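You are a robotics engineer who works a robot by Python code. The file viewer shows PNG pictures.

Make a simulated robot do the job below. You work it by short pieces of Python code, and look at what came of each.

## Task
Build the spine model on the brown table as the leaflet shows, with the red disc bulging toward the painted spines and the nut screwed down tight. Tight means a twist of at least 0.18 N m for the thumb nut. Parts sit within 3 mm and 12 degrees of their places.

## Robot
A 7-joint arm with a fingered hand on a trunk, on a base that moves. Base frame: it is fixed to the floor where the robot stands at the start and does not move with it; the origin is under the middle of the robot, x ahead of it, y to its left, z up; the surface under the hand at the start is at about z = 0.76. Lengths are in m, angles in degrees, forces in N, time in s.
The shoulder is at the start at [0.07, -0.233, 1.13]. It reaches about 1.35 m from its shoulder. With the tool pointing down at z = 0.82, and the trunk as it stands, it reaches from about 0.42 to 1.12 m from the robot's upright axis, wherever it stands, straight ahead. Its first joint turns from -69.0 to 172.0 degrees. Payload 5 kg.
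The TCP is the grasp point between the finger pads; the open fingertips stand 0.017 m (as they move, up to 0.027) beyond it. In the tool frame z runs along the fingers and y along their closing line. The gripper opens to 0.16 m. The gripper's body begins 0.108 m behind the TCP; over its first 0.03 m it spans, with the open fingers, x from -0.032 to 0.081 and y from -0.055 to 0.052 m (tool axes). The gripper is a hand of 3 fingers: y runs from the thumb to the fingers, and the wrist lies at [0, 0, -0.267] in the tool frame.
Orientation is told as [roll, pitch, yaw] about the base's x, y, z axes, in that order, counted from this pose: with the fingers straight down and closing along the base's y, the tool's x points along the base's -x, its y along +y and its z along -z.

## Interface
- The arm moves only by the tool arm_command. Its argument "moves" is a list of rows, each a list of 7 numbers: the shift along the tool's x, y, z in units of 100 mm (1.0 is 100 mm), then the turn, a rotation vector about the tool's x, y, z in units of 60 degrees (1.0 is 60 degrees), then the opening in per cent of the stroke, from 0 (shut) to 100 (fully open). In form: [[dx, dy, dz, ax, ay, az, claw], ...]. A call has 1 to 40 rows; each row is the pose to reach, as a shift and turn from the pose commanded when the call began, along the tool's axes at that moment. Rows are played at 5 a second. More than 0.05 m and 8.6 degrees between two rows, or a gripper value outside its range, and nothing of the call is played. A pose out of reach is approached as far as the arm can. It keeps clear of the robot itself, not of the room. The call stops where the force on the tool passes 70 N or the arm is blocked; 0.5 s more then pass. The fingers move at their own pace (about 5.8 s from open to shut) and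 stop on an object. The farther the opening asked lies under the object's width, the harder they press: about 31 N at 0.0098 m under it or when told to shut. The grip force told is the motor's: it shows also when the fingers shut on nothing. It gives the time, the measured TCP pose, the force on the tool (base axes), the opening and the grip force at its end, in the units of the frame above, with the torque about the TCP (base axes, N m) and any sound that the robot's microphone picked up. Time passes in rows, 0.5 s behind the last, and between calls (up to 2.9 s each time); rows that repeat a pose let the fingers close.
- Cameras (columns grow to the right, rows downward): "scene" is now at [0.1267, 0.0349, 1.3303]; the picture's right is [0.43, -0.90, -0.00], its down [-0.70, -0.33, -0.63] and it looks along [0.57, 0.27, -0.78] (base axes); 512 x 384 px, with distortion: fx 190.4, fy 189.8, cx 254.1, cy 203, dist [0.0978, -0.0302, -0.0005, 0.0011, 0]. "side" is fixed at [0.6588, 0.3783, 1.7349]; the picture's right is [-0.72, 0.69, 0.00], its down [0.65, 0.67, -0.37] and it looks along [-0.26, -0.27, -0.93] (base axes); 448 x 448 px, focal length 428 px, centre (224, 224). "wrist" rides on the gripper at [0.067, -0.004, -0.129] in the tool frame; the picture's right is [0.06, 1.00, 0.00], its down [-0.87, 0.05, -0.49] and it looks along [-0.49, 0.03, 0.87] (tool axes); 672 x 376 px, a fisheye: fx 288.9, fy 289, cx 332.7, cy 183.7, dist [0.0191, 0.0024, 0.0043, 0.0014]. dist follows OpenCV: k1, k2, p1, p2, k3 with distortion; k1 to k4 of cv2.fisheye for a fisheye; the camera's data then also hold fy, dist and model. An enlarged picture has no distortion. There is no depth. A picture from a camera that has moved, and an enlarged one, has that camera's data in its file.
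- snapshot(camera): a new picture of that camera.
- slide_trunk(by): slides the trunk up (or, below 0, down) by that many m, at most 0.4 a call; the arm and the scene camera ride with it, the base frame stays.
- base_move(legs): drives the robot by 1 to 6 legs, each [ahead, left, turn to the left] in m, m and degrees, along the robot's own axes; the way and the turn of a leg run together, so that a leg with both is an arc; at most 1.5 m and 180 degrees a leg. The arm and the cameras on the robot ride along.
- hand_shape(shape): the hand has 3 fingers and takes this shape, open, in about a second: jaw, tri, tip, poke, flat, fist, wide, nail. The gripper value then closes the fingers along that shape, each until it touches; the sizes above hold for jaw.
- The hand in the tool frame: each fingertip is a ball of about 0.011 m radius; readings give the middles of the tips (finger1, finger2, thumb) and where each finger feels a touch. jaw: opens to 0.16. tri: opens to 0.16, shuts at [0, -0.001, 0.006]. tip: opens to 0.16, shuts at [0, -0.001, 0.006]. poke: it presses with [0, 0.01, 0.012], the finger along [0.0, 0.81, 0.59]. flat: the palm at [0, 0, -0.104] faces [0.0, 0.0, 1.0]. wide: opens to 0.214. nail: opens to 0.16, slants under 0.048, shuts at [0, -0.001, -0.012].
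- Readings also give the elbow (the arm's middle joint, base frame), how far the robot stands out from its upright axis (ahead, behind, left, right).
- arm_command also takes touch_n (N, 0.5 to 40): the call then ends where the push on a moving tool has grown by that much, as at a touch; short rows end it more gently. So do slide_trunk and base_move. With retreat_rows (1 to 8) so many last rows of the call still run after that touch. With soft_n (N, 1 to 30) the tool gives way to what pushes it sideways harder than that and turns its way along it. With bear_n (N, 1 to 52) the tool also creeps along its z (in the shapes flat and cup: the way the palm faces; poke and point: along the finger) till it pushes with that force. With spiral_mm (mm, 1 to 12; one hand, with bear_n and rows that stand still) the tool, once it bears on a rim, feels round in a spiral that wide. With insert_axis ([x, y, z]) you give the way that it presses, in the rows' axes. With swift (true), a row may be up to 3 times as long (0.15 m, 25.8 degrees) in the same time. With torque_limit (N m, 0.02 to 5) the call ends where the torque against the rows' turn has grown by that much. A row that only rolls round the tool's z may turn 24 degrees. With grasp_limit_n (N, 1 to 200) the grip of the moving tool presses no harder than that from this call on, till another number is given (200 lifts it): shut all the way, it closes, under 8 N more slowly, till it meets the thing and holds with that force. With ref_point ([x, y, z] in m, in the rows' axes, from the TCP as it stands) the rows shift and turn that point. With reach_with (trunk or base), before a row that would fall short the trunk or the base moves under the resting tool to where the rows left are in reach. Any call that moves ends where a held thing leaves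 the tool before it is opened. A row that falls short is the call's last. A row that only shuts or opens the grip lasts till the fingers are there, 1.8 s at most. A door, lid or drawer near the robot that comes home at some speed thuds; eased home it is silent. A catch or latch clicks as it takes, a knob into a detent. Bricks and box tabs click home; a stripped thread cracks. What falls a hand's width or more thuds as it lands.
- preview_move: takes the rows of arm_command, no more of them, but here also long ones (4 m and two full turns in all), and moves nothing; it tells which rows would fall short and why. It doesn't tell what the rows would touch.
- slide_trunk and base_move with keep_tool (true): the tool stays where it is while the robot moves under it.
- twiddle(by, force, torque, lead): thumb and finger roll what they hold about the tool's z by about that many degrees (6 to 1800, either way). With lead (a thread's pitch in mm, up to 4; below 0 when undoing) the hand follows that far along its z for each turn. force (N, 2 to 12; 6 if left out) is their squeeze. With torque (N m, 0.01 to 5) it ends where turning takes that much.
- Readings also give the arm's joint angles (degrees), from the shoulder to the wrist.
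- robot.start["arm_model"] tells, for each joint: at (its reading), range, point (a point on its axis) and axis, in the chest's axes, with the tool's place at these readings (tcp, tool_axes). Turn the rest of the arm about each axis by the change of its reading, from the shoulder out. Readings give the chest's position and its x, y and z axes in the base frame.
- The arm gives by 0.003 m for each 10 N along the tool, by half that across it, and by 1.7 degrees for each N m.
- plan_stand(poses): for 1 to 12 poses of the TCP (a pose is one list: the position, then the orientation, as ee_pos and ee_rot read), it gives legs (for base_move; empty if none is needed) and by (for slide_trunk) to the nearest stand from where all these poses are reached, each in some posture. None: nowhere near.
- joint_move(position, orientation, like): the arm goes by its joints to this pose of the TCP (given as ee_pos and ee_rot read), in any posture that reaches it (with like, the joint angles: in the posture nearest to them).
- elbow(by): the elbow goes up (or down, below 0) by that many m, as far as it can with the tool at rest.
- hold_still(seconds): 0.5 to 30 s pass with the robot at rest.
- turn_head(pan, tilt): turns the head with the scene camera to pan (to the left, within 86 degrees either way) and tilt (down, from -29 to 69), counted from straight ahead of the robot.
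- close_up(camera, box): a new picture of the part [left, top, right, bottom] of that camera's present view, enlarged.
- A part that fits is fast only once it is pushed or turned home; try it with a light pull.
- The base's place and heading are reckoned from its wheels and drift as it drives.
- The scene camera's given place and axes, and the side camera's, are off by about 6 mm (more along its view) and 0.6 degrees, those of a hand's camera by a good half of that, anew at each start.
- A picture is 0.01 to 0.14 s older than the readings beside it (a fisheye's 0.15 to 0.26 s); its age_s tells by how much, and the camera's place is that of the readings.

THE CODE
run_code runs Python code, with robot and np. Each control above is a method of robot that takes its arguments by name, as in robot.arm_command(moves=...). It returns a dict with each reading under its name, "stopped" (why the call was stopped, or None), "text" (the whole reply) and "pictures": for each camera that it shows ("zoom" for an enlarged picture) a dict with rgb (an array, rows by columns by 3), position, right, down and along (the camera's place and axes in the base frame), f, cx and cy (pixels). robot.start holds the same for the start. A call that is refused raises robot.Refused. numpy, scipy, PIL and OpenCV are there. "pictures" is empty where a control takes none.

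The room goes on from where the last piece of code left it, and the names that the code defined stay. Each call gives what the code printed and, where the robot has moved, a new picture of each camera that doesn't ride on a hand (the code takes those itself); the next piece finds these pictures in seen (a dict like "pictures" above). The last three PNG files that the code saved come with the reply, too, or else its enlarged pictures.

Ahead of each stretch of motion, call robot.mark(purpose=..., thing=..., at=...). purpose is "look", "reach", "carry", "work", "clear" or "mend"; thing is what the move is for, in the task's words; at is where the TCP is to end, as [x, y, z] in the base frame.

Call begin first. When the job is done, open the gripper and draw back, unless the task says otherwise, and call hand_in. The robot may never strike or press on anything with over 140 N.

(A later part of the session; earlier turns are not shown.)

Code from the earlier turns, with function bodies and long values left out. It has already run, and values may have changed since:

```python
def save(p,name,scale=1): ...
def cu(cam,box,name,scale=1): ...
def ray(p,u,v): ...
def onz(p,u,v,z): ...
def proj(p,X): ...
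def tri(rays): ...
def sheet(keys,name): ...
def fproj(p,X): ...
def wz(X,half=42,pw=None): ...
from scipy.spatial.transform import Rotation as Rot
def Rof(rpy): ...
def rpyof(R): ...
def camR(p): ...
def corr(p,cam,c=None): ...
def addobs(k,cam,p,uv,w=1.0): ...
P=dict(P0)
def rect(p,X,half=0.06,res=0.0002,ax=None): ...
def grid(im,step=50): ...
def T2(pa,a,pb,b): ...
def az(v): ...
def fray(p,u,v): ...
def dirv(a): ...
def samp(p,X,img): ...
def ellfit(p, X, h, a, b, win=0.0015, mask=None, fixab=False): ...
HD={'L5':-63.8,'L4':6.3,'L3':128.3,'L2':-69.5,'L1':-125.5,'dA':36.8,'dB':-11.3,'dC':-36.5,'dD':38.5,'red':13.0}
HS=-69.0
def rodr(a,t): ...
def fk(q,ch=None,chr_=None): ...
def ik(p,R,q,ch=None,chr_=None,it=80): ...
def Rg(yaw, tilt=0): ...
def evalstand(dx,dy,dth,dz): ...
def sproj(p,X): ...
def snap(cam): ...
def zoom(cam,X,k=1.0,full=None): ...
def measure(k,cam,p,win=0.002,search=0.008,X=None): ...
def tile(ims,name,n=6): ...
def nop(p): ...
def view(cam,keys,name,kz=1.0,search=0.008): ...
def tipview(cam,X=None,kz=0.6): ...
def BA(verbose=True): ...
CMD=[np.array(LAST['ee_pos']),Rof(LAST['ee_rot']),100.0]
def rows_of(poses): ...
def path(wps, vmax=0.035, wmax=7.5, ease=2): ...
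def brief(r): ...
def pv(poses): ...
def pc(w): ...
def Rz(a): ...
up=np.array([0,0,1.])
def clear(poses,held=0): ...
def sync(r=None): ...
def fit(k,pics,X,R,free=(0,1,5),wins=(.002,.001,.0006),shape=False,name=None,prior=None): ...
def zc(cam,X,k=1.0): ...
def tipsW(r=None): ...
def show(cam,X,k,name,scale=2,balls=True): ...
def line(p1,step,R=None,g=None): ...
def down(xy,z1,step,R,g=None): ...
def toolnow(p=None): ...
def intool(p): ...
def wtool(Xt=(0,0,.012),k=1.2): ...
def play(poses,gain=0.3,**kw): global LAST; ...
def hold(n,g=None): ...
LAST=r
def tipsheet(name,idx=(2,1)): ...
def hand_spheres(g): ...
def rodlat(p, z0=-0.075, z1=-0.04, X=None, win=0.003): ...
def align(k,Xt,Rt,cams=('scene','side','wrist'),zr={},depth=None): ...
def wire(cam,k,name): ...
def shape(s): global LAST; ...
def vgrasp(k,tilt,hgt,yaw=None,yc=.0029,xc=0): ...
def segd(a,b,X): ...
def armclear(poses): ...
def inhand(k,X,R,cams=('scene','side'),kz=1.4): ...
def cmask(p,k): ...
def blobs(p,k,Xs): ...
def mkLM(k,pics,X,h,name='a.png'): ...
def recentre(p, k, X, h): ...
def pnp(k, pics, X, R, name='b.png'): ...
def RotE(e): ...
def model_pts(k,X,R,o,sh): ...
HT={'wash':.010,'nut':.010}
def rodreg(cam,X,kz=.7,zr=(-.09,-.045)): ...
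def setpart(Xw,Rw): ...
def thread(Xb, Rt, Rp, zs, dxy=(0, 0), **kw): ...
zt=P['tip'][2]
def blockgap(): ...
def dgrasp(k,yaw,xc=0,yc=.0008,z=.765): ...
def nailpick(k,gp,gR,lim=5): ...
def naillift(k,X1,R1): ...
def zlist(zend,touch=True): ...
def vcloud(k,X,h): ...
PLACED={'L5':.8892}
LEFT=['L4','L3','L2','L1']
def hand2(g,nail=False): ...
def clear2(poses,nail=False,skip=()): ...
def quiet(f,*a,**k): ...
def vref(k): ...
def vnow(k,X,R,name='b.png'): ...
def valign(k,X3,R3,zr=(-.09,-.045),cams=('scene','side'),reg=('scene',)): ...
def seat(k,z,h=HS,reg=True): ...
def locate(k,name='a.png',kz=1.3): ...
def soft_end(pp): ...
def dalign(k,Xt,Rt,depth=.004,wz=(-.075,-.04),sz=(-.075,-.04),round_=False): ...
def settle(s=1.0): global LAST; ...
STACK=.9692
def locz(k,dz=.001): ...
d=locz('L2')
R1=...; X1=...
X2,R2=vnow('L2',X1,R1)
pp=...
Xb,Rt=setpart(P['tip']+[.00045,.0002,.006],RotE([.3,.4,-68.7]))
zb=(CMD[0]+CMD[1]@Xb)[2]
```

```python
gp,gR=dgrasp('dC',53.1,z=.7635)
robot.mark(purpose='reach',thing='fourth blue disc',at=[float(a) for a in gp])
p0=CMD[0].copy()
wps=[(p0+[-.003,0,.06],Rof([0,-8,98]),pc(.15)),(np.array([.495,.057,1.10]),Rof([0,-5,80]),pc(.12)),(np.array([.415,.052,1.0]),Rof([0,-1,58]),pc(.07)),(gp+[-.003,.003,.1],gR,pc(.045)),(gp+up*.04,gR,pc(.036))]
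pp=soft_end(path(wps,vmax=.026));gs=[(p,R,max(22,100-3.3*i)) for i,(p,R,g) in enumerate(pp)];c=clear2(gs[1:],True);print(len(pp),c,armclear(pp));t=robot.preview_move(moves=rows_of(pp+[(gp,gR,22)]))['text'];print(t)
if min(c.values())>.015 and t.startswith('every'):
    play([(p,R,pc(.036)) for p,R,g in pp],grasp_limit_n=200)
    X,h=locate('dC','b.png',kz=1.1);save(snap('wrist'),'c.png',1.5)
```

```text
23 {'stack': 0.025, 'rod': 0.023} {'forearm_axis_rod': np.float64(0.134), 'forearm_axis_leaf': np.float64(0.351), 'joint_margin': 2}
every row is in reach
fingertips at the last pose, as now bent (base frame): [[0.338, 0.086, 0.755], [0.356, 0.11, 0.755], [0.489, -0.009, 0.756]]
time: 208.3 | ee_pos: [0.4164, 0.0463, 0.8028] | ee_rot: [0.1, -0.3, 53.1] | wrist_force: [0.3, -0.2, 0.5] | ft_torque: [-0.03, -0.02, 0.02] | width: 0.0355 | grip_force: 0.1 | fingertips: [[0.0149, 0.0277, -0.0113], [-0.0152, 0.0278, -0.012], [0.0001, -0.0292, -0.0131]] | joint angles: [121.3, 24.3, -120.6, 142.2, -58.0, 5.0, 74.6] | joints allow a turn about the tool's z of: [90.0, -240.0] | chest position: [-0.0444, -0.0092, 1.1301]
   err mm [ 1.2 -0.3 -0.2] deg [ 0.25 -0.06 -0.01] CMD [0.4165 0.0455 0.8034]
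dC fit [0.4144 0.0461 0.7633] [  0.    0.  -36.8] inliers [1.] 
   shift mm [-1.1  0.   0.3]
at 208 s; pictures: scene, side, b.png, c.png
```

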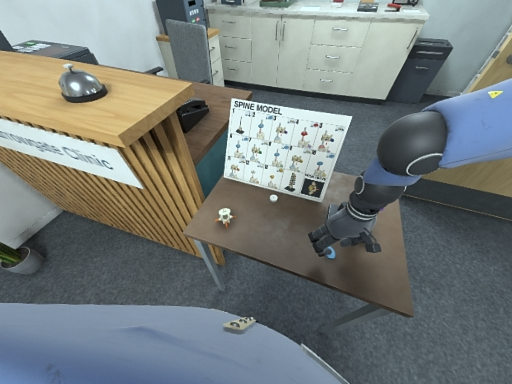

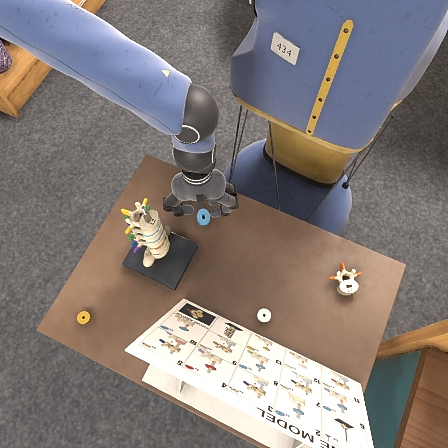

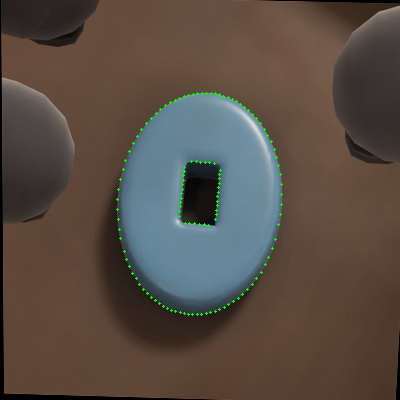

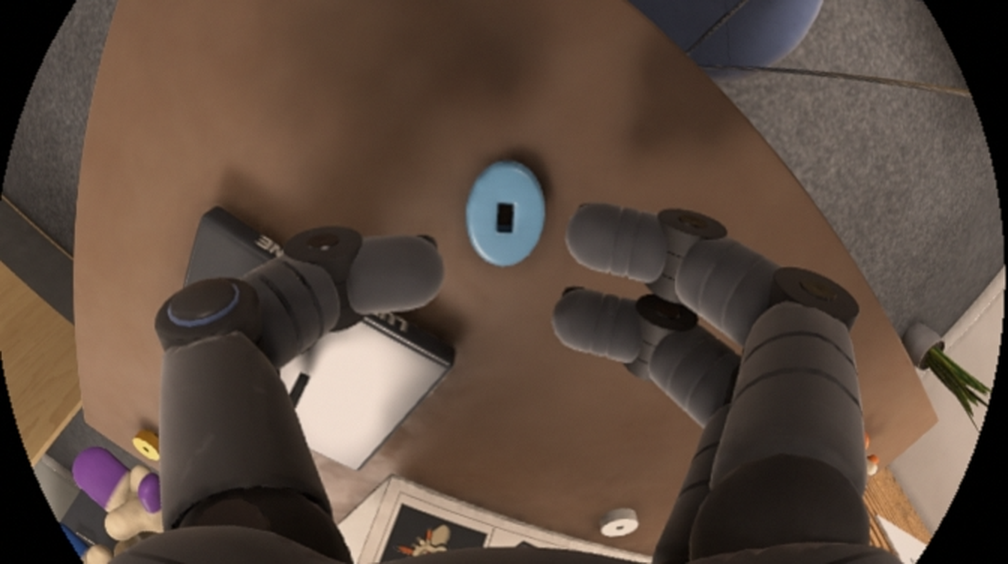

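```python
P['dC']=X;HD['dC']=h
gp,gR=dgrasp('dC',h+90,z=.7628)
X1,R1=nailpick('dC',gp,gR)
robot.mark(purpose='carry',thing='fourth blue disc',at=[0.551,0.058,0.997])
if LAST['width']>.02 and LAST['grip_force']>3: X2,R2=naillift('dC',X1,R1)
if LAST['width']>.02 and LAST['grip_force']>3 and X2[2]<0.001:
    STACK=.9948
    Rr=Rz(HS)@R2.T;tgt=P['tip']+[.0003,.0005,.010]-Rr@X2;print(rpyof(Rr),tgt)
    pp=soft_end(path([(np.array([.425,.05,1.0]),Rof([0,0,35]),0),(np.array([.485,.054,1.085]),Rof([0,0,25]),0),(tgt,Rr,0)],vmax=.03));c=clear2(pp[:-5],True);print(c,armclear(pp),len(pp))
    if min(c.values())>.015:
        play(pp)
        X3,R3,_=fit('dC',[wtool(X2)],X2,R2,free=range(6),wins=(.002,.001,.0005),name='b.png')
        o,Rw=dalign('dC',X3,R3,wz=(-.058,-.045),sz=(-.05,-.037))
```

```text
time: 209.6 | ee_pos: [0.4163, 0.0473, 0.7604] | ee_rot: [-0.3, 0.1, 53.0] | wrist_force: [0.7, -0.3, -0.8] | ft_torque: [-0.02, -0.01, 0.03] | width: 0.0355 | grip_force: 0.0 | fingertips: [[0.0149, 0.0277, -0.0113], [-0.0152, 0.0278, -0.012], [0.0001, -0.0292, -0.0131]] | joint angles: [117.2, 22.5, -123.0, 141.2, -57.8, -0.1, 74.3] | joints allow a turn about the tool's z of: [90.0, -240.0] | chest position: [-0.0443, -0.009, 1.1299]
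   err mm [ 1.8  0.4 -1.6] deg [-0.23 -0.2  -0.18] CMD [0.4156 0.0458 0.7623]
time: 210.7 | ee_pos: [0.416, 0.0471, 0.7593] | ee_rot: [-0.2, 0.1, 53.0] | wrist_force: [-0.4, 0.1, 0.8] | mean force: [-0.35, -0.02, 0.35] | ft_torque: [0.01, 0.06, 0.02] | width: 0.0354 | grip_force: 0.0 | fingertips: [[0.0148, 0.0278, -0.0128], [-0.0152, 0.0278, -0.012], [0.0001, -0.0292, -0.0131]] | touch: [[0.0133, 0.0208, -0.0011], -, -] | joint angles: [116.9, 22.4, -123.1, 141.1, -57.8, -0.4, 74.3] | joints allow a turn about the tool's z of: [90.0, -240.0] | chest position: [-0.0444, -0.0091, 1.13]
   err mm [ 0.3  1.1 -3.3] deg [-0.1  -0.05 -0.1 ] CMD [0.4157 0.0461 0.7591]
time: 212.4 | ee_pos: [0.4156, 0.047, 0.7589] | ee_rot: [-0.2, 0.0, 53.0] | wrist_force: [-0.1, 0.9, 3.2] | mean force: [-0.12, 0.68, 2.39] | ft_torque: [0.03, 0.0, 0.0] | width: 0.0252 | grip_force: 4.8 | fingertips: [[0.0147, 0.0222, -0.012], [-0.0151, 0.0218, -0.0116], [-0.0006, -0.0248, -0.0146]] | touch: [[0.0118, 0.0129, -0.0109], [-0.0138, 0.0161, -0.0059], [-0.0006, -0.0166, -0.0104]] | joint angles: [116.8, 22.4, -123.1, 141.2, -57.7, -0.6, 74.3] | joints allow a turn about the tool's z of: [90.0, -240.0] | chest position: [-0.0445, -0.009, 1.1299]
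   err mm [ 0.2  0.  -0.6] deg [-0.06 -0.09 -0.1 ] CMD [0.4157 0.0461 0.7585]
dC fit [-0.0001  0.0011 -0.005 ] [-179.7   -0.1  -90.4] inliers [0.87] 
time: 213.9 | ee_pos: [0.4146, 0.0465, 0.7843] | ee_rot: [-0.3, 0.0, 53.0] | wrist_force: [-0.5, 0.6, 0.4] | ft_torque: [-0.01, 0.01, 0.02] | width: 0.0248 | grip_force: 5.3 | fingertips: [[0.0147, 0.0222, -0.012], [-0.0151, 0.0218, -0.0116], [-0.0003, -0.0247, -0.0134]] | touch: [[0.0125, 0.013, -0.011], [-0.0125, 0.0136, -0.0104], [-0.0016, -0.0163, -0.0095]] | joint angles: [119.3, 23.3, -121.2, 141.9, -58.4, 2.8, 74.9] | joints allow a turn about the tool's z of: [90.0, -240.0] | chest position: [-0.0444, -0.0092, 1.1299]
   err mm [-0.4 -0.4 -1.7] deg [-0.11 -0.17 -0.11] CMD [0.4156 0.046  0.786 ]
dC fit [-0.0003  0.001  -0.0045] [-179.7   -1.2  -90.3] inliers [0.84] 
[-1.1622  0.3151 20.708 ] [0.5513 0.0579 1.0594]
{'stack': 0.026, 'rod': 0.045} {'forearm_axis_rod': np.float64(0.132), 'forearm_axis_leaf': np.float64(0.355), 'joint_margin': 2} 18
time: 217.8 | ee_pos: [0.5508, 0.059, 1.0586] | ee_rot: [-0.9, 0.4, 20.8] | wrist_force: [-0.2, -0.5, 0.1] | ft_torque: [0.03, -0.01, 0.02] | width: 0.0248 | grip_force: 4.2 | fingertips: [[0.0147, 0.0222, -0.012], [-0.0151, 0.0218, -0.0116], [-0.0003, -0.0247, -0.0134]] | touch: [[0.0123, 0.0125, -0.0112], [-0.0115, 0.0143, -0.0097], [-0.0016, -0.0163, -0.0099]] | joint angles: [141.0, 29.5, -116.8, 121.9, -68.8, 37.3, 83.8] | joints allow a turn about the tool's z of: [90.0, -260.0] | chest position: [-0.0446, -0.0096, 1.1298]
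   err mm [-0.1 -0.  -0.7] deg [0.17 0.14 0.09] CMD [0.5512 0.0579 1.0592]
dC fit [-0.0003  0.0011 -0.0045] [-179.7   -1.5  -90. ] inliers [0.87] 
dC fit [0.5532 0.0579 1.0637] [  0.    0.4 -69.3] inliers [0.63] 
    scene e -89 rod 0.05 hole-rod 0.63
dC fit [0.5511 0.0575 1.0637] [  0.    0.4 -69.3] inliers [0.48] 
    side e 161 rod -0.05 hole-rod -0.42
dC fit [0.5513 0.0578 1.0637] [  0.    0.4 -69.3] inliers [0.85] 
    wrist e -66 rod 0.1 hole-rod 0.71
bottom - rod mm [ 0.24 -0.64  6.38] resid [ 0.01 -0.01 -0.02]
at 218 s; pictures: scene, side, b.png, a.png
```

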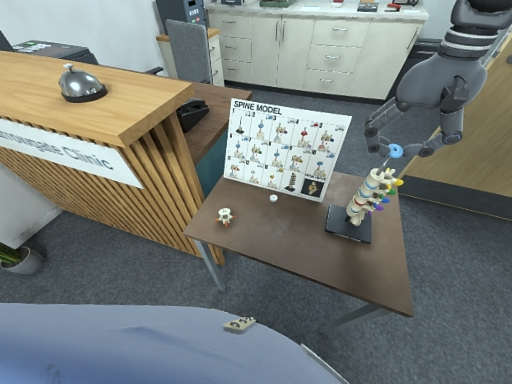

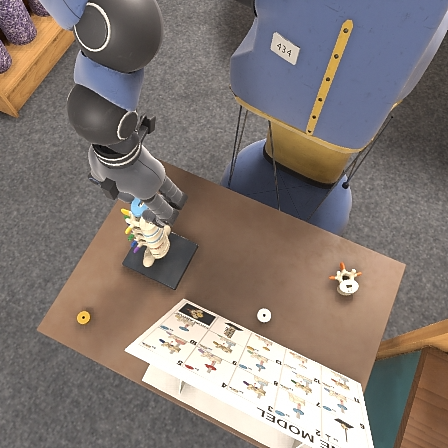

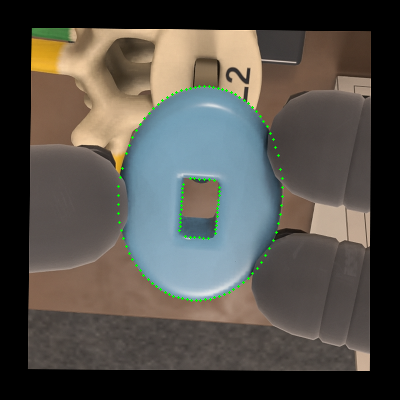

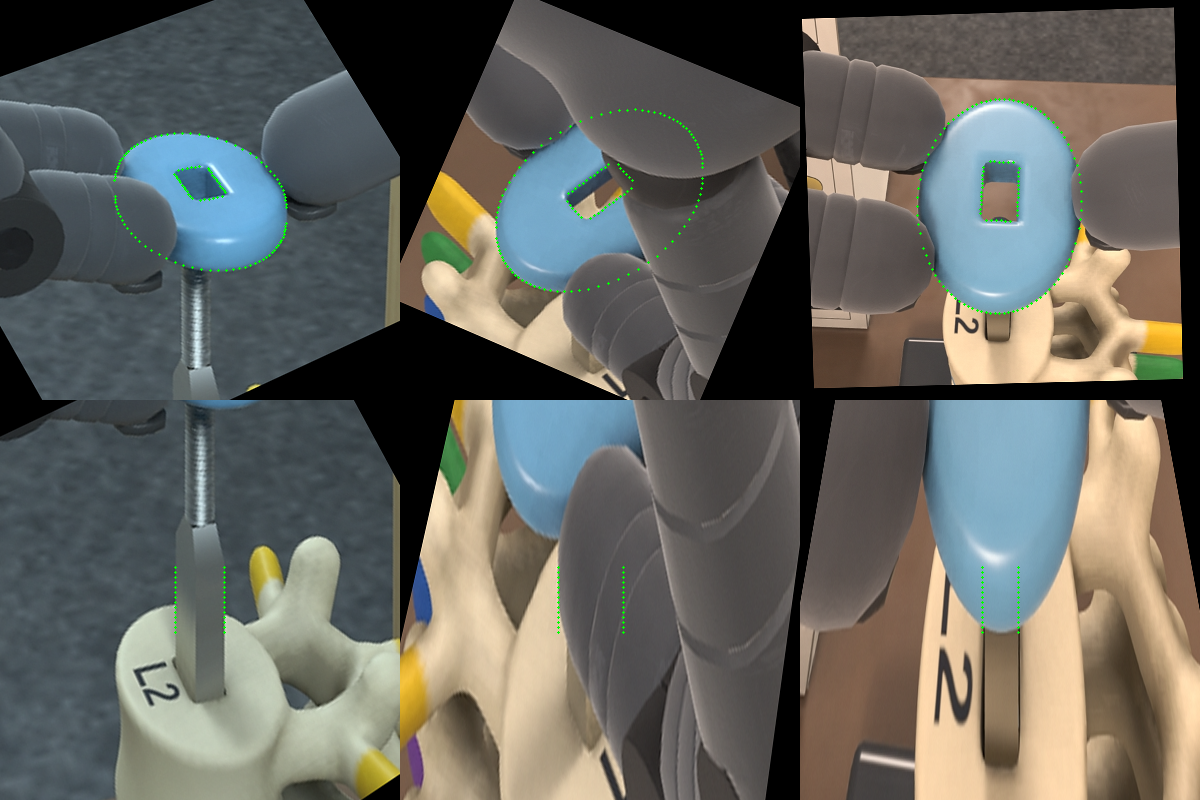

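```python
Xb,Rt=setpart(P['tip']+[.0002,-.0005,.0062],RotE([0,.3,-69.2]))
r=thread(Xb,Rt,Rz(HS),zlist(STACK+.003,False),touch_n=4)
if (CMD[0]+CMD[1]@Xb)[2]<STACK+.009:
    robot.mark(purpose='clear',thing='fourth blue disc',at=[0.551,0.058,1.03])
    play(hold(1,pc(.034)),gain=0)
    play(path([(CMD[0]+up*.038,CMD[1],pc(.04))],vmax=.025,ease=1))
    X,R=seat('dC',STACK+.005)
show('scene',P['tip']-up*.07,1.5,'b.png',balls=False);
for t in(0,6,12):
    gp,gR=vgrasp('L1',t,.0185,HD['L1']+180-10,yc=.004,xc=-.0014);print(t,clear2([(gp,gR,30)],skip=['L1']),clear([(gp,gR,30)]),armclear([(gp,gR,0)]*12))
```

```text
time: 221.6 | ee_pos: [0.5517, 0.0584, 0.9976] | ee_rot: [-1.5, 0.2, 20.7] | wrist_force: [-1.3, -0.2, 0.1] | ft_torque: [0.02, -0.04, 0.0] | width: 0.0252 | grip_force: 4.8 | fingertips: [[0.0147, 0.0222, -0.012], [-0.0151, 0.0218, -0.0116], [-0.0006, -0.0246, -0.014]] | touch: [[0.0119, 0.0127, -0.0111], [-0.0119, 0.0143, -0.0101], [-0.0014, -0.0161, -0.0098]] | joint angles: [136.3, 29.3, -118.0, 124.5, -66.5, 30.8, 86.5] | joints allow a turn about the tool's z of: [80.0, -260.0] | chest position: [-0.0446, -0.0094, 1.1302]
   err mm [ 0.4 -0.4  0.1] deg [-0.02 -0.15 -0.19] CMD [0.5511 0.0584 0.997 ]
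time: 222.8 | ee_pos: [0.5518, 0.0582, 0.9975] | ee_rot: [-1.5, 0.2, 20.7] | wrist_force: [-0.3, 0.1, 0.2] | mean force: [-0.65, 0.03, -0.04] | ft_torque: [-0.02, 0.02, 0.0] | width: 0.034 | grip_force: 0.1 | fingertips: [[0.0152, 0.0275, -0.0117], [-0.0149, 0.0268, -0.0124], [0.0, -0.0293, -0.0134]] | joint angles: [136.3, 29.3, -118.0, 124.5, -66.5, 30.8, 86.5] | joints allow a turn about the tool's z of: [80.0, -260.0] | chest position: [-0.0444, -0.0095, 1.1302]
   err mm [ 0.5 -0.5  0. ] deg [-0.01 -0.13 -0.18] CMD [0.5511 0.0584 0.997 ]
time: 223.8 | ee_pos: [0.5516, 0.0582, 1.0344] | ee_rot: [-1.4, 0.2, 20.7] | wrist_force: [-0.2, -1.0, -0.4] | ft_torque: [-0.02, -0.01, 0.0] | width: 0.039 | grip_force: 0.1 | fingertips: [[0.0145, 0.0309, -0.0122], [-0.0155, 0.0305, -0.0116], [0.0002, -0.0319, -0.013]] | joint angles: [139.3, 29.4, -117.3, 122.9, -67.9, 34.7, 84.8] | joints allow a turn about the tool's z of: [90.0, -260.0] | chest position: [-0.0445, -0.0095, 1.1301]
   err mm [ 1.5 -0.4 -0.3] deg [ 0.07 -0.11 -0.22] CMD [0.5515 0.0583 1.0349]
dC fit [0.5514 0.0585 0.9998] [  0.   0. -69.] inliers [0.33 0.44] 
0 {} {'rod': 0.337, 'leaf': 0.148, 'counter': 0.044} {'forearm_axis_rod': np.float64(0.276), 'forearm_axis_leaf': np.float64(0.329), 'joint_margin': 8}
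6 {} {'rod': 0.336, 'leaf': 0.152, 'counter': 0.046} {'forearm_axis_rod': np.float64(0.28), 'forearm_axis_leaf': np.float64(0.351), 'joint_margin': 8}
12 {} {'rod': 0.335, 'leaf': 0.155, 'counter': 0.048} {'forearm_axis_rod': np.float64(0.287), 'forearm_axis_leaf': np.float64(0.369), 'joint_margin': 7}
at 224 s; pictures: scene, side, a.png, b.png
```

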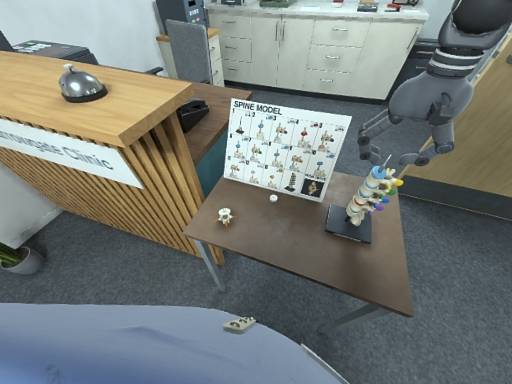

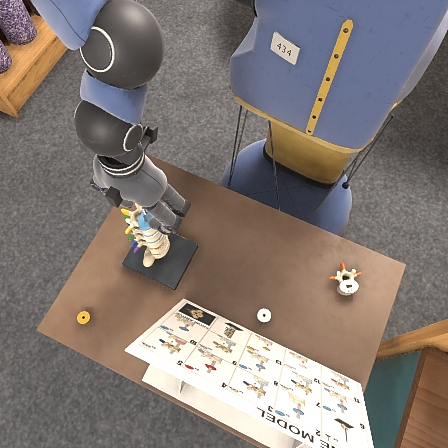

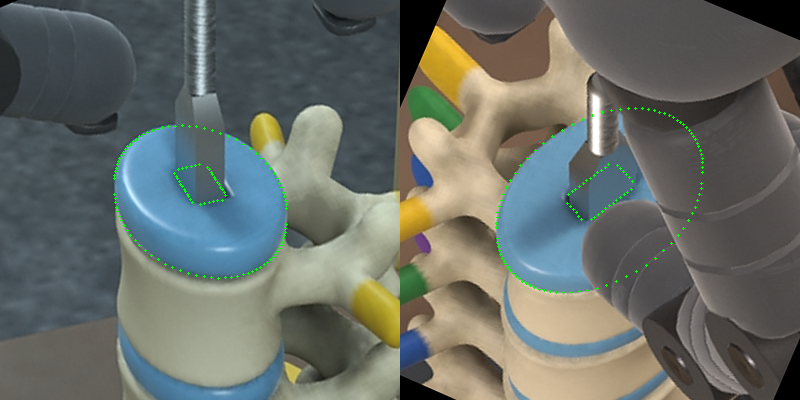

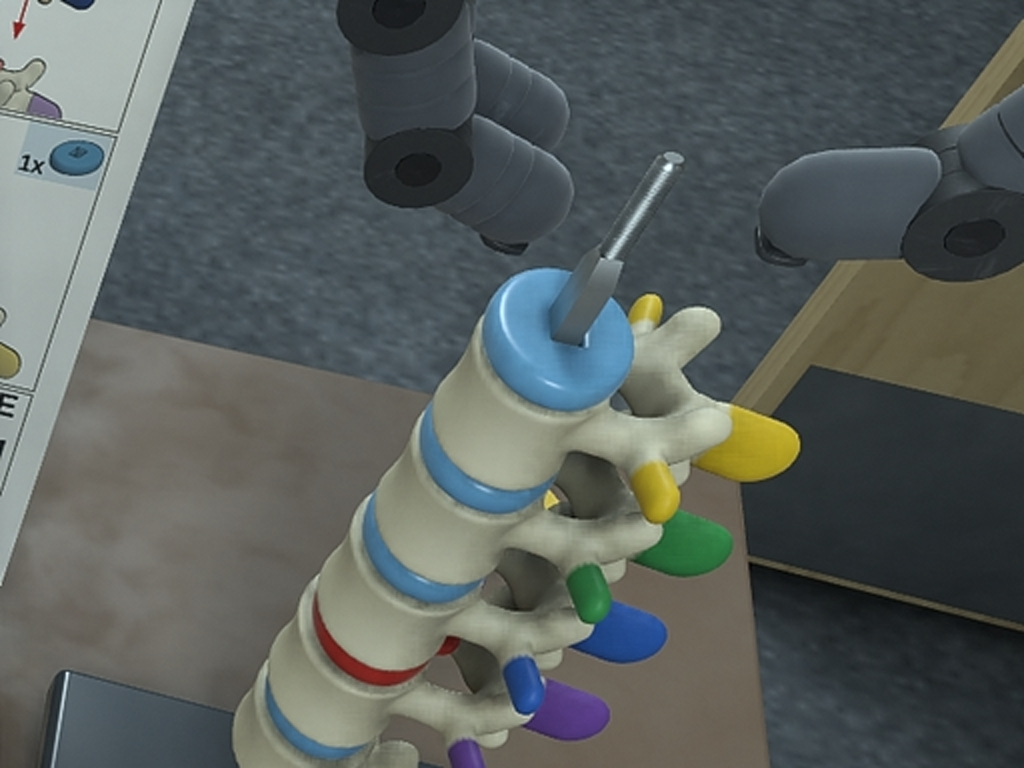

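```python
STACK=1.0042
gp,gR=vgrasp('L1',10,.019,HD['L1']+180-10,yc=.0045,xc=-.0015)
p0=CMD[0].copy();CMD[2]=100
wps=[(p0+[-.008,.003,.035],Rof([-1,0,21]),pc(.15)),(np.array([.49,.12,1.09]),Rof([0,-2,26]),pc(.12)),(np.array([.325,.36,.96]),Rof([0,-9,42]),pc(.06)),(gp+up*.04,gR,pc(.052))]
pp=soft_end(path(wps,vmax=.032));c=clear2(pp[1:]);print(len(pp),c,clear(pp),armclear(pp+[(gp,gR,0)]));t=robot.preview_move(moves=rows_of(pp+[(gp,gR,30)]))['text'];print(t)
q=np.array(LAST['joint angles']);m=9
for p,R,g in pp+[(gp,gR,0)]:
    q=ik(p,R,q,it=8)[0];ps=fk(q)[2];m=min(m,(-(ps[4:6]-[0.148,0.4778,0])@dirv(110)).min())
print('wrist axis to counter',m)
if t.startswith('every') and m>.085 and min(c.values())>.015:
    robot.mark(purpose='reach',thing='orange vertebra',at=[float(a) for a in gp])
    shape('jaw');play(pp);X,h=locate('L1','a.png');d=locz('L1');save(snap('wrist'),'b.png',1.5)
```

```text
23 {'stack': 0.062, 'rod': 0.025, 'L1': 0.022} {'rod': 0.023, 'leaf': 0.16, 'counter': 0.048} {'forearm_axis_rod': np.float64(0.258), 'forearm_axis_leaf': np.float64(0.368), 'joint_margin': 7}
every row is in reach
fingertips at the last pose, as now bent (base frame): [[0.265, 0.406, 0.791], [0.286, 0.427, 0.796], [0.319, 0.372, 0.795]]
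wrist axis to counter 0.1461563125213906
time: 224.7 | ee_pos: [0.5515, 0.0582, 1.0342] | ee_rot: [-1.5, 0.2, 20.7] | wrist_force: [-0.3, -1.0, -0.5] | ft_torque: [0.01, 0.0, 0.0] | width: 0.1532 | grip_force: 0.0 | fingertips: [[0.0149, 0.0873, 0.0071], [-0.0149, 0.087, 0.0069], [-0.0002, -0.0895, 0.0047]] | joint angles: [139.3, 29.3, -117.3, 123.0, -67.9, 34.7, 84.9] | chest position: [-0.0445, -0.0095, 1.1301]
time: 230.2 | ee_pos: [0.2997, 0.3956, 0.8228] | ee_rot: [-0.4, -9.7, 44.5] | wrist_force: [0.5, -0.2, -0.1] | ft_torque: [0.0, 0.02, 0.01] | width: 0.0537 | grip_force: 0.1 | fingertips: [[0.0142, 0.0363, 0.0063], [-0.0145, 0.0373, 0.0059], [0.0, -0.038, 0.0058]] | joint angles: [125.2, -14.3, -108.9, 118.6, -52.6, 7.8, 104.4] | joints allow a turn about the tool's z of: [70.0, -80.0] | chest position: [-0.0441, -0.0054, 1.1291]
   err mm [ 0.7 -1.5 -0.3] deg [-0.41 -0.1   0.01] CMD [0.2994 0.3972 0.8234]
L1 fit [0.2982 0.4015 0.7861] [   0.     0.  -126.3] inliers [0.44] 
   shift mm [ 0.3 -1.1  2.4]
shift at known height [ 0.8902 -0.3822  0.    ]
at 230 s; pictures: scene, side, a.png, b.png
```

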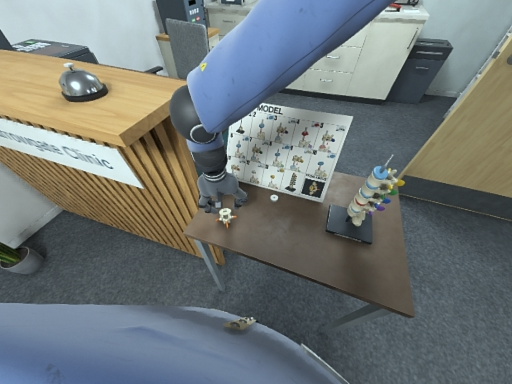

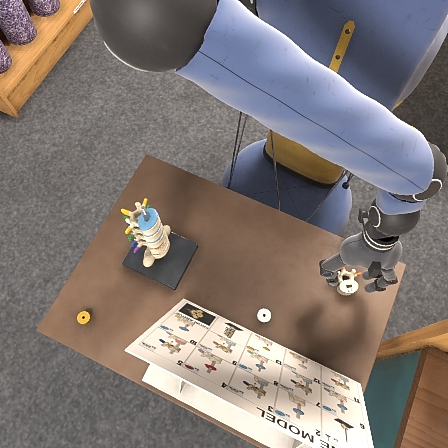

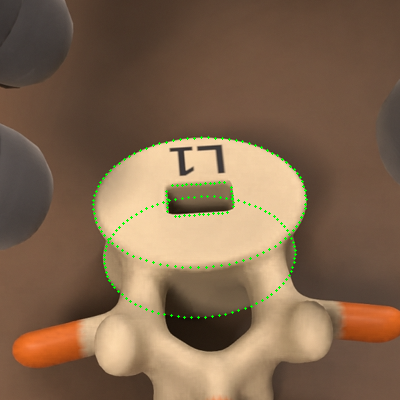

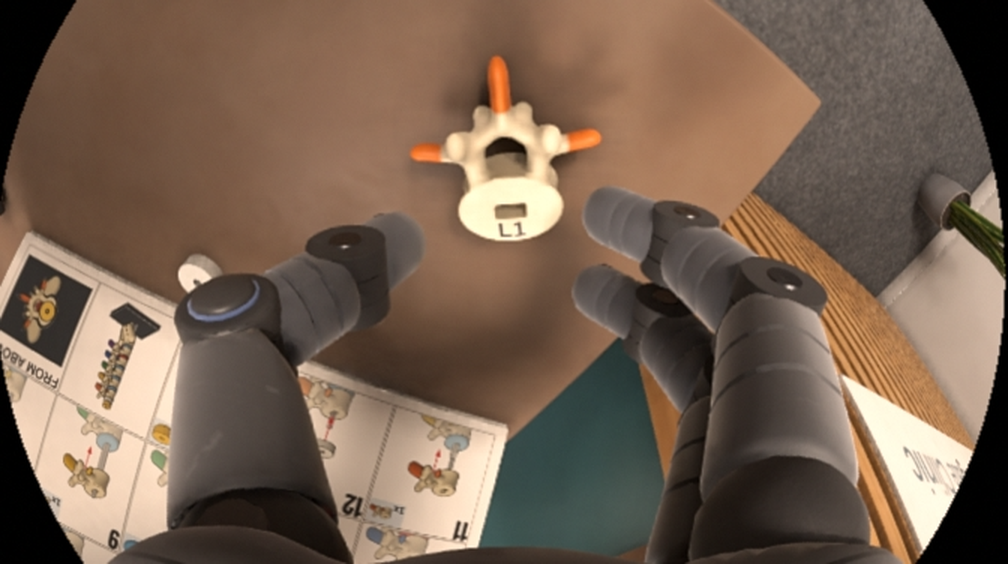

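```python
P['L1']=P['L1']+.8*d;HD['L1']=-125.9
gp,gR=vgrasp('L1',10,.019,HD['L1']+180-10,yc=.0052,xc=-.0018)
pp=soft_end(path([(gp,gR,pc(.05))],vmax=.018,ease=1));pp.pop(-2);play(pp)
X1,R1=vref('L1')
play(hold(3,0),grasp_limit_n=12)
X2,R2=vnow('L1',X1,R1)
```

```text
time: 231.4 | ee_pos: [0.2989, 0.3958, 0.7826] | ee_rot: [0.2, -9.8, 44.5] | wrist_force: [-0.2, 0.6, -0.4] | ft_torque: [-0.02, 0.04, 0.03] | width: 0.0514 | grip_force: 0.0 | fingertips: [[0.0146, 0.036, 0.006], [-0.0143, 0.036, 0.006], [0.0, -0.038, 0.0058]] | joint angles: [122.2, -16.0, -111.9, 118.2, -51.2, 4.1, 104.3] | joints allow a turn about the tool's z of: [70.0, -50.0] | chest position: [-0.0448, -0.006, 1.1307]
   err mm [-1.2 -0.7 -0.8] deg [-0.08  0.29  0.41] CMD [0.2998 0.3964 0.7832]
ref: expected [-0.0033  0.0051 -0.0001] pnp [-0.0023  0.0051 -0.001 ] [   0.6   -0.6 -126.7]
time: 233.3 | ee_pos: [0.2991, 0.3953, 0.7825] | ee_rot: [0.3, -9.8, 44.5] | wrist_force: [-0.3, 0.2, -0.1] | mean force: [-0.05, 0.19, -0.09] | ft_torque: [0.0, -0.02, 0.02] | width: 0.0326 | grip_force: 7.8 | fingertips: [[0.0152, 0.0264, 0.0061], [-0.015, 0.0258, 0.0067], [0.0001, -0.0275, 0.004]] | touch: [[0.0087, 0.02, 0.0077], [-0.0099, 0.02, 0.0053], [-0.002, -0.0176, 0.0044]] | joint angles: [122.2, -15.9, -111.9, 118.3, -51.2, 4.1, 104.3] | joints allow a turn about the tool's z of: [70.0, -50.0] | chest position: [-0.0448, -0.0059, 1.1306]
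   err mm [-0.6 -0.9 -0.7] deg [-0.    0.23  0.3 ] CMD [0.2996 0.3962 0.7829]
in hand [-0.0016  0.004  -0.0022] world [0.2977 0.3999 0.7854] [   1.1   -0.3 -123.3]
at 233 s; pictures: scene, side, a.png, b.png
```

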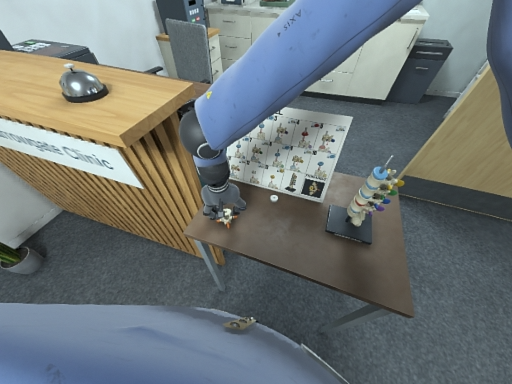

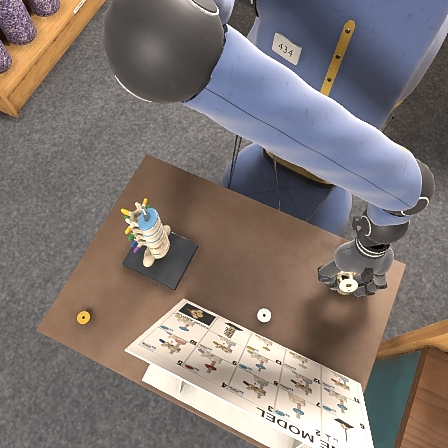

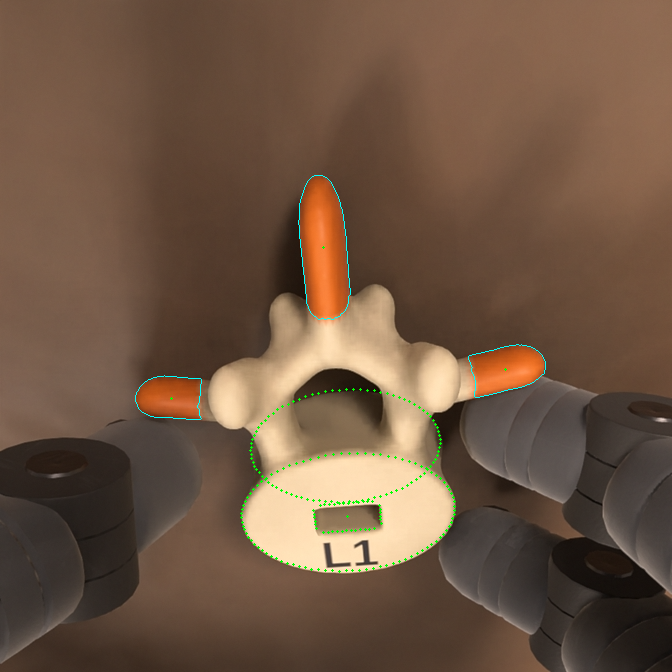

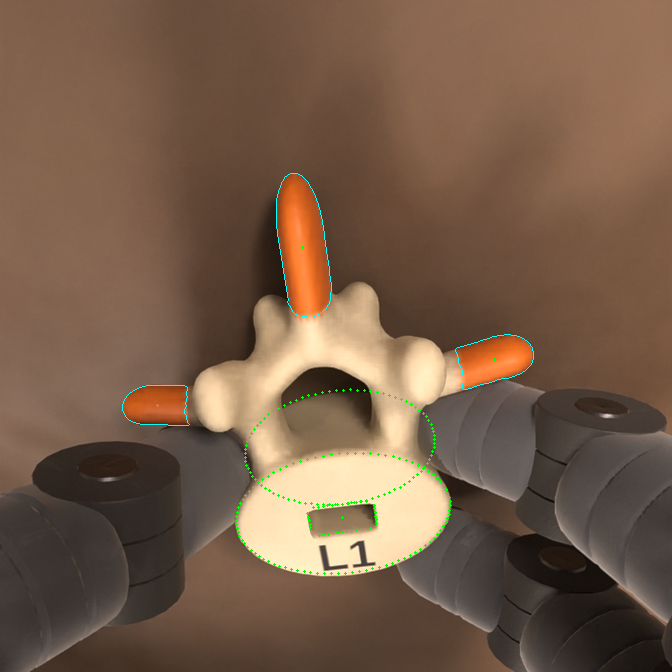

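```python
LEFT.remove('L1')
robot.mark(purpose='carry',thing='orange vertebra',at=[0.555,0.058,1.028])
p0=CMD[0].copy();play([(p0+up*z,CMD[1],0) for z in(.003,.01,.022,.03)])
Xa,Ra=vnow('L1',X2,R2);da=np.degrees(Rot.from_matrix(Ra@R2.T).magnitude());print(da)
if LAST['grip_force']>6 and da<4:
    X2,R2=Xa,Ra
    Rr=Rz(HS)@R2.T;tgt=P['tip']+[0,0,.025+.006]-Rr@X2;print(rpyof(Rr),tgt)
    pp=soft_end(path([(np.array([.33,.355,.95]),Rof([0,-10,58]),0),(np.array([.48,.14,1.10]),Rof([0,-10,90]),0),(tgt,Rr,0)],vmax=.032));c=clear2(pp[:-5]);print(c,clear(pp),armclear(pp),len(pp))
    play(pp)
    X3,R3=vnow('L1',X2,R2);o,Rw=valign('L1',X3,R3,zr=(-.042,-.036),reg=())
```

```text
time: 234.6 | ee_pos: [0.2993, 0.3953, 0.8115] | ee_rot: [0.2, -9.8, 44.3] | wrist_force: [-0.3, 0.7, -0.9] | ft_torque: [-0.01, 0.02, 0.0] | width: 0.0329 | grip_force: 8.7 | fingertips: [[0.0152, 0.0264, 0.0061], [-0.015, 0.0258, 0.0067], [-0.0001, -0.0275, 0.0043]] | touch: [[0.0092, 0.0196, 0.0066], [-0.009, 0.0196, 0.0045], [-0.0019, -0.018, 0.0055]] | joint angles: [124.0, -14.5, -109.6, 118.8, -52.3, 6.4, 104.3] | joints allow a turn about the tool's z of: [70.0, -70.0] | chest position: [-0.0448, -0.006, 1.1305]
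   err mm [-0.1 -1.3 -1.2] deg [0.02 0.1  0.06] CMD [0.2996 0.3958 0.8126]
in hand [-0.0016  0.0038 -0.0023] world [0.2979 0.3993 0.8151] [   0.9    0.5 -123.3]
0.7565006059926052
[ 0.9526 -9.1759 98.4707] [0.5548 0.0579 1.0823]
{'rod': 0.048} {'rod': 0.014, 'leaf': 0.165, 'counter': 0.052} {'forearm_axis_rod': np.float64(0.295), 'forearm_axis_leaf': np.float64(0.377), 'joint_margin': 9} 22
time: 240.0 | ee_pos: [0.5538, 0.0585, 1.0829] | ee_rot: [0.6, -9.2, 98.5] | wrist_force: [0.2, -0.1, 0.0] | ft_torque: [-0.01, 0.0, 0.01] | width: 0.0321 | grip_force: 8.8 | fingertips: [[0.0152, 0.0264, 0.0061], [-0.015, 0.0258, 0.0067], [0.0005, -0.0273, 0.0048]] | touch: [[0.0085, 0.0201, 0.0071], [-0.0087, 0.0201, 0.0049], [-0.0021, -0.018, 0.0049]] | joint angles: [145.5, 35.2, -121.2, 122.9, -58.0, 38.8, 7.1] | joints allow a turn about the tool's z of: [170.0, -180.0] | chest position: [-0.0442, -0.0095, 1.1296]
   err mm [-0.8  0.2  0.9] deg [ 0.08 -0.29 -0.  ] CMD [0.5545 0.0579 1.0826]
in hand [-0.0015  0.0038 -0.0029] world [0.5507 0.0584 1.0858] [ -0.3   2.4 -68.8]
L1 fit [0.5497 0.0596 1.086 ] [ -0.3   2.4 -68.8] inliers [0.13 0.45] 
bottom - rod [-1.7179  1.9492  7.1495]
L1 fit [0.5499 0.0599 1.0863] [ -1.1   2.  -67.1] inliers [0.15 0.47] 
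   free tilt: [-1.7422  1.9129  7.3971]
at 240 s; pictures: scene, side, b.png, a.png
```

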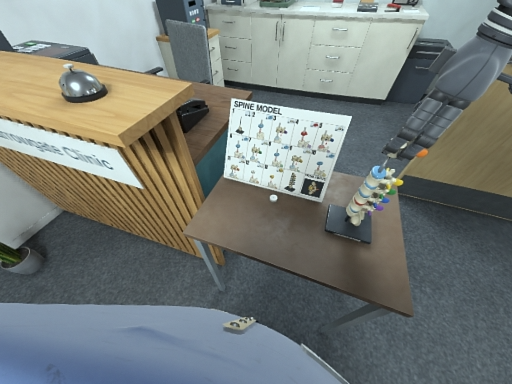

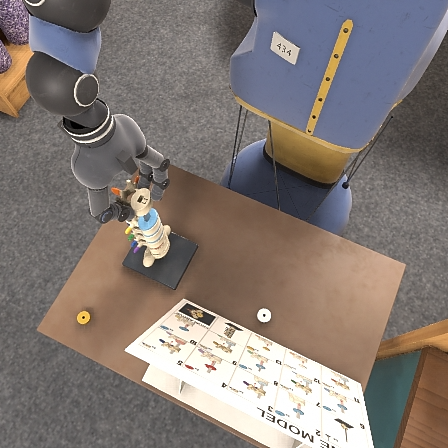

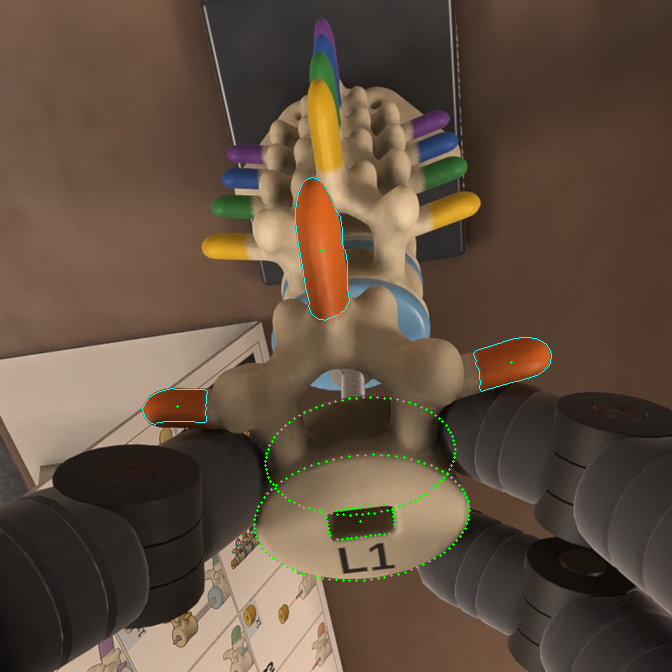

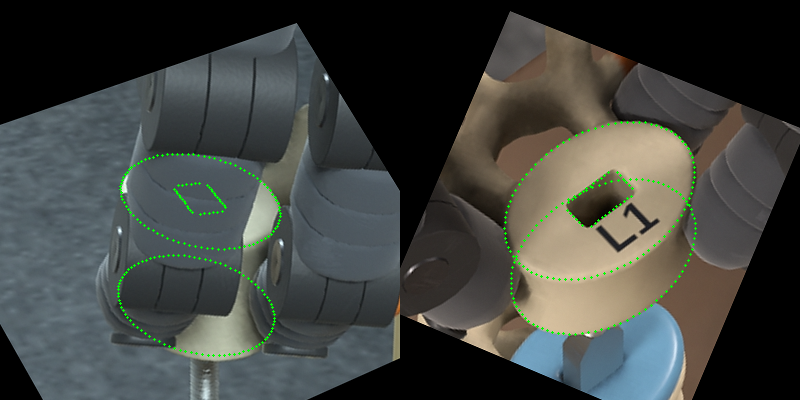

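```python
Xb,Rt=setpart(P['tip']+[-.0017,.0017,.0067],RotE([-.5,2.2,-68.5]))
r=thread(Xb,Rt,Rz(HS),np.r_[zt+.0055,zlist(STACK)],touch_n=4.5);zb=(CMD[0]+CMD[1]@Xb)[2];print('bottom z',zb)
if abs(zb-STACK)<.003:
    robot.mark(purpose='clear',thing='orange vertebra',at=[0.555,0.058,1.09])
    shape('nail');PLACED['L1']=1.0295
show('scene',CMD[0]+dirv(HS)*.02,1.6,'a.png',balls=False);save(snap('wrist'),'b.png',1.5)
```

```text
time: 244.4 | ee_pos: [0.5545, 0.0572, 1.0264] | ee_rot: [0.0, -7.1, 98.1] | wrist_force: [-0.4, 0.3, -0.5] | ft_torque: [-0.02, 0.03, 0.0] | width: 0.0324 | grip_force: 11.0 | fingertips: [[0.0152, 0.0248, 0.0059], [-0.015, 0.0258, 0.0067], [0.0005, -0.0273, 0.0048]] | touch: [[0.0091, 0.0201, 0.0061], [-0.0104, 0.0202, 0.0055], [-0.0031, -0.0178, 0.0053]] | joint angles: [141.8, 33.9, -122.4, 125.3, -57.5, 32.7, 8.9] | joints allow a turn about the tool's z of: [160.0, -180.0] | chest position: [-0.0442, -0.0094, 1.1294] | stopped in row 20: the force on the tool changed by as much as was asked; the commanded pose now lies on the row's line, as far along as the tool got
   err mm [ 0.2 -0.2  4.6] deg [-0.18  0.06 -0.04] CMD [0.5557 0.0569 1.027 ]
bottom z 1.0047978548246908
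time: 245.3 | ee_pos: [0.5565, 0.0577, 1.0275] | ee_rot: [-0.1, -7.0, 98.1] | wrist_force: [0.0, 0.3, 0.6] | ft_torque: [0.02, 0.03, 0.0] | width: 0.1595 | grip_force: 0.1 | fingertips: [[0.0146, 0.0879, 0.0074], [-0.0147, 0.0879, 0.0071], [0.0001, -0.09, 0.0063]] | joint angles: [141.8, 33.9, -122.4, 125.4, -57.4, 32.6, 9.0] | chest position: [-0.0441, -0.0094, 1.1295]
at 245 s; pictures: scene, side, a.png, b.png
```

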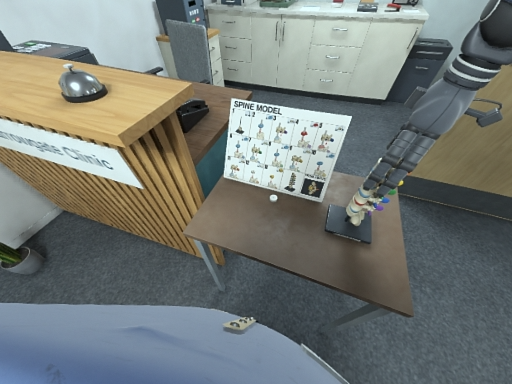

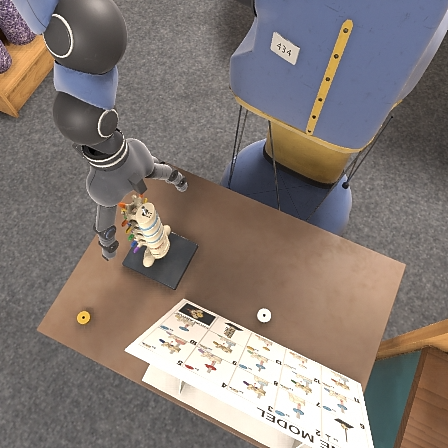

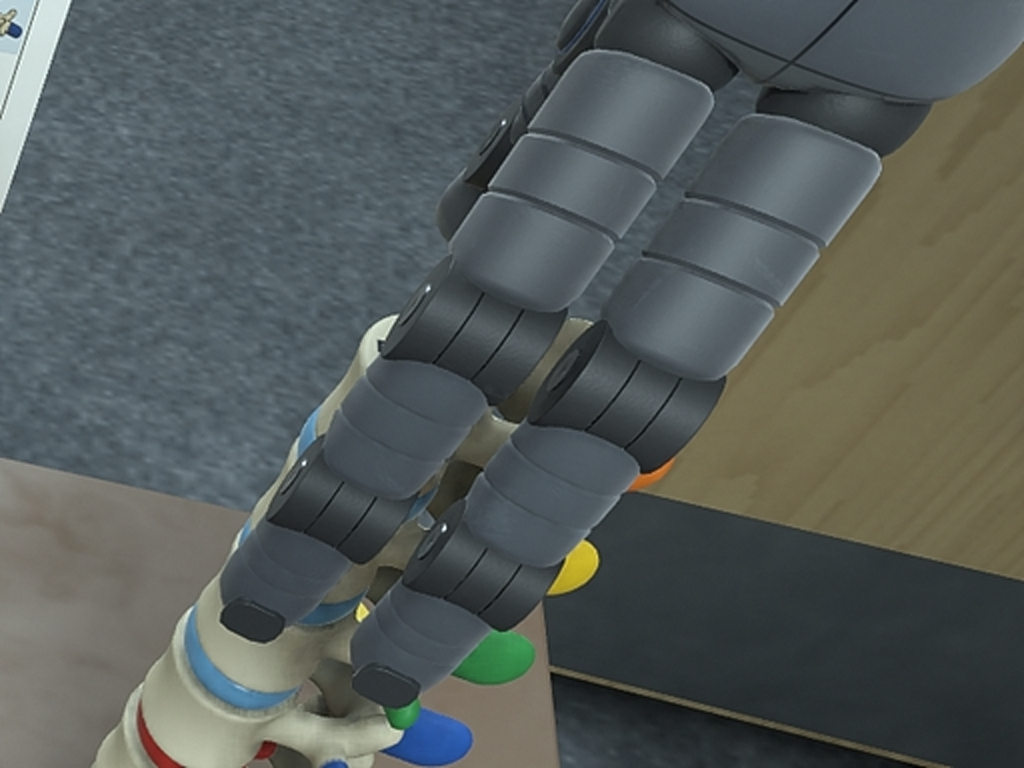

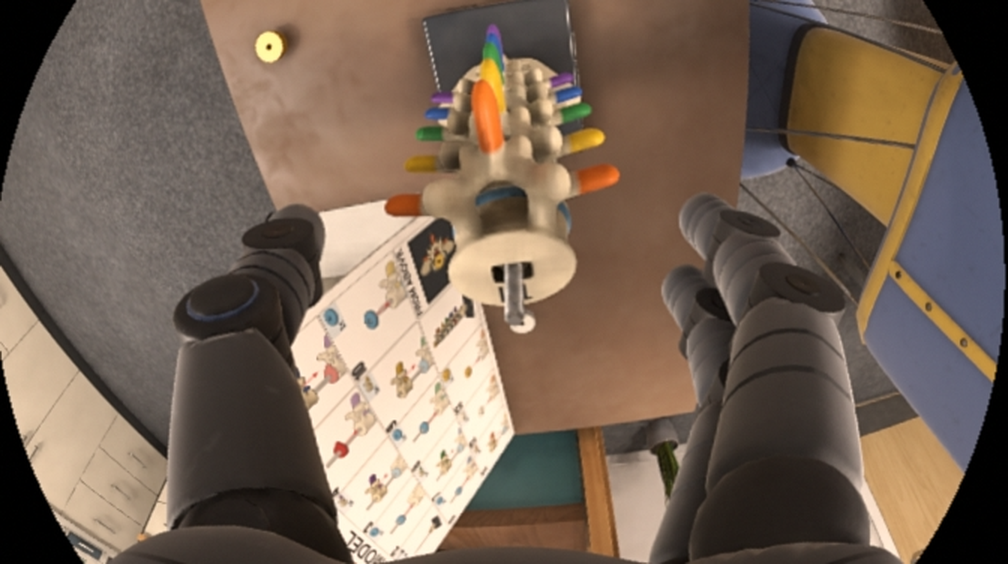

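```python
HT['wash']=.0098
gp,gR=dgrasp('wash',30,yc=.0025,z=.7628);print(clear2([(gp-up*.004,gR,pc(.036))],True))
robot.mark(purpose='reach',thing='white washer',at=[float(a) for a in gp])
p0=CMD[0].copy()
wps=[(p0+[-.002,.003,.045],Rof([0,-6,96]),pc(.15)),(np.array([.515,.13,1.10]),Rof([0,-3,78]),pc(.13)),(np.array([.468,.285,.98]),Rof([0,0,42]),pc(.07)),(gp+[-.006,-.003,.09],gR,pc(.045)),(gp+up*.04,gR,pc(.036))]
pp=soft_end(path(wps,vmax=.03));gs=[(p,R,max(22,100-3.3*i)) for i,(p,R,g) in enumerate(pp)];c=clear2(gs[1:],True);print(len(pp),c,armclear(pp+[(gp,gR,0)]))
if min(c.values())>.015:
    play([(p,R,pc(.036)) for p,R,g in pp],grasp_limit_n=200)
    X,h=locate('wash','b.png',kz=1.1);save(snap('wrist'),'c.png',1.5)
    Xs,Rs=seat('L1',1.0295)
```

```text
{'leaf': 0.021}
22 {'stack': 0.045, 'rod': 0.061, 'leaf': 0.034} {'forearm_axis_rod': np.float64(0.153), 'forearm_axis_leaf': np.float64(0.195), 'joint_margin': 19}
time: 249.9 | ee_pos: [0.4786, 0.3134, 0.8042] | ee_rot: [0.0, 0.0, 29.8] | wrist_force: [0.2, 0.0, -0.7] | ft_torque: [-0.02, 0.02, 0.03] | width: 0.036 | grip_force: 0.0 | fingertips: [[0.0153, 0.0277, -0.0116], [-0.0157, 0.0272, -0.0123], [-0.0005, -0.0295, -0.0135]] | joint angles: [117.3, 1.6, -116.3, 111.0, -57.2, 16.7, 94.1] | joints allow a turn about the tool's z of: [80.0, -250.0] | chest position: [-0.0439, -0.006, 1.128]
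   err mm [-1.4 -0.6  0.9] deg [-0.03 -0.04 -0.12] CMD [0.4802 0.3132 0.8031]
wash fit [0.4789 0.3165 0.7691] [0. 0. 0.] inliers [0.76] 
   shift mm [-0.4  1.   0.3]
L1 fit [0.5512 0.0586 1.0291] [  0.    0.  -67.8] inliers [0.35 0.41]
at 250 s; pictures: scene, side, b.png, c.png, a.png
```

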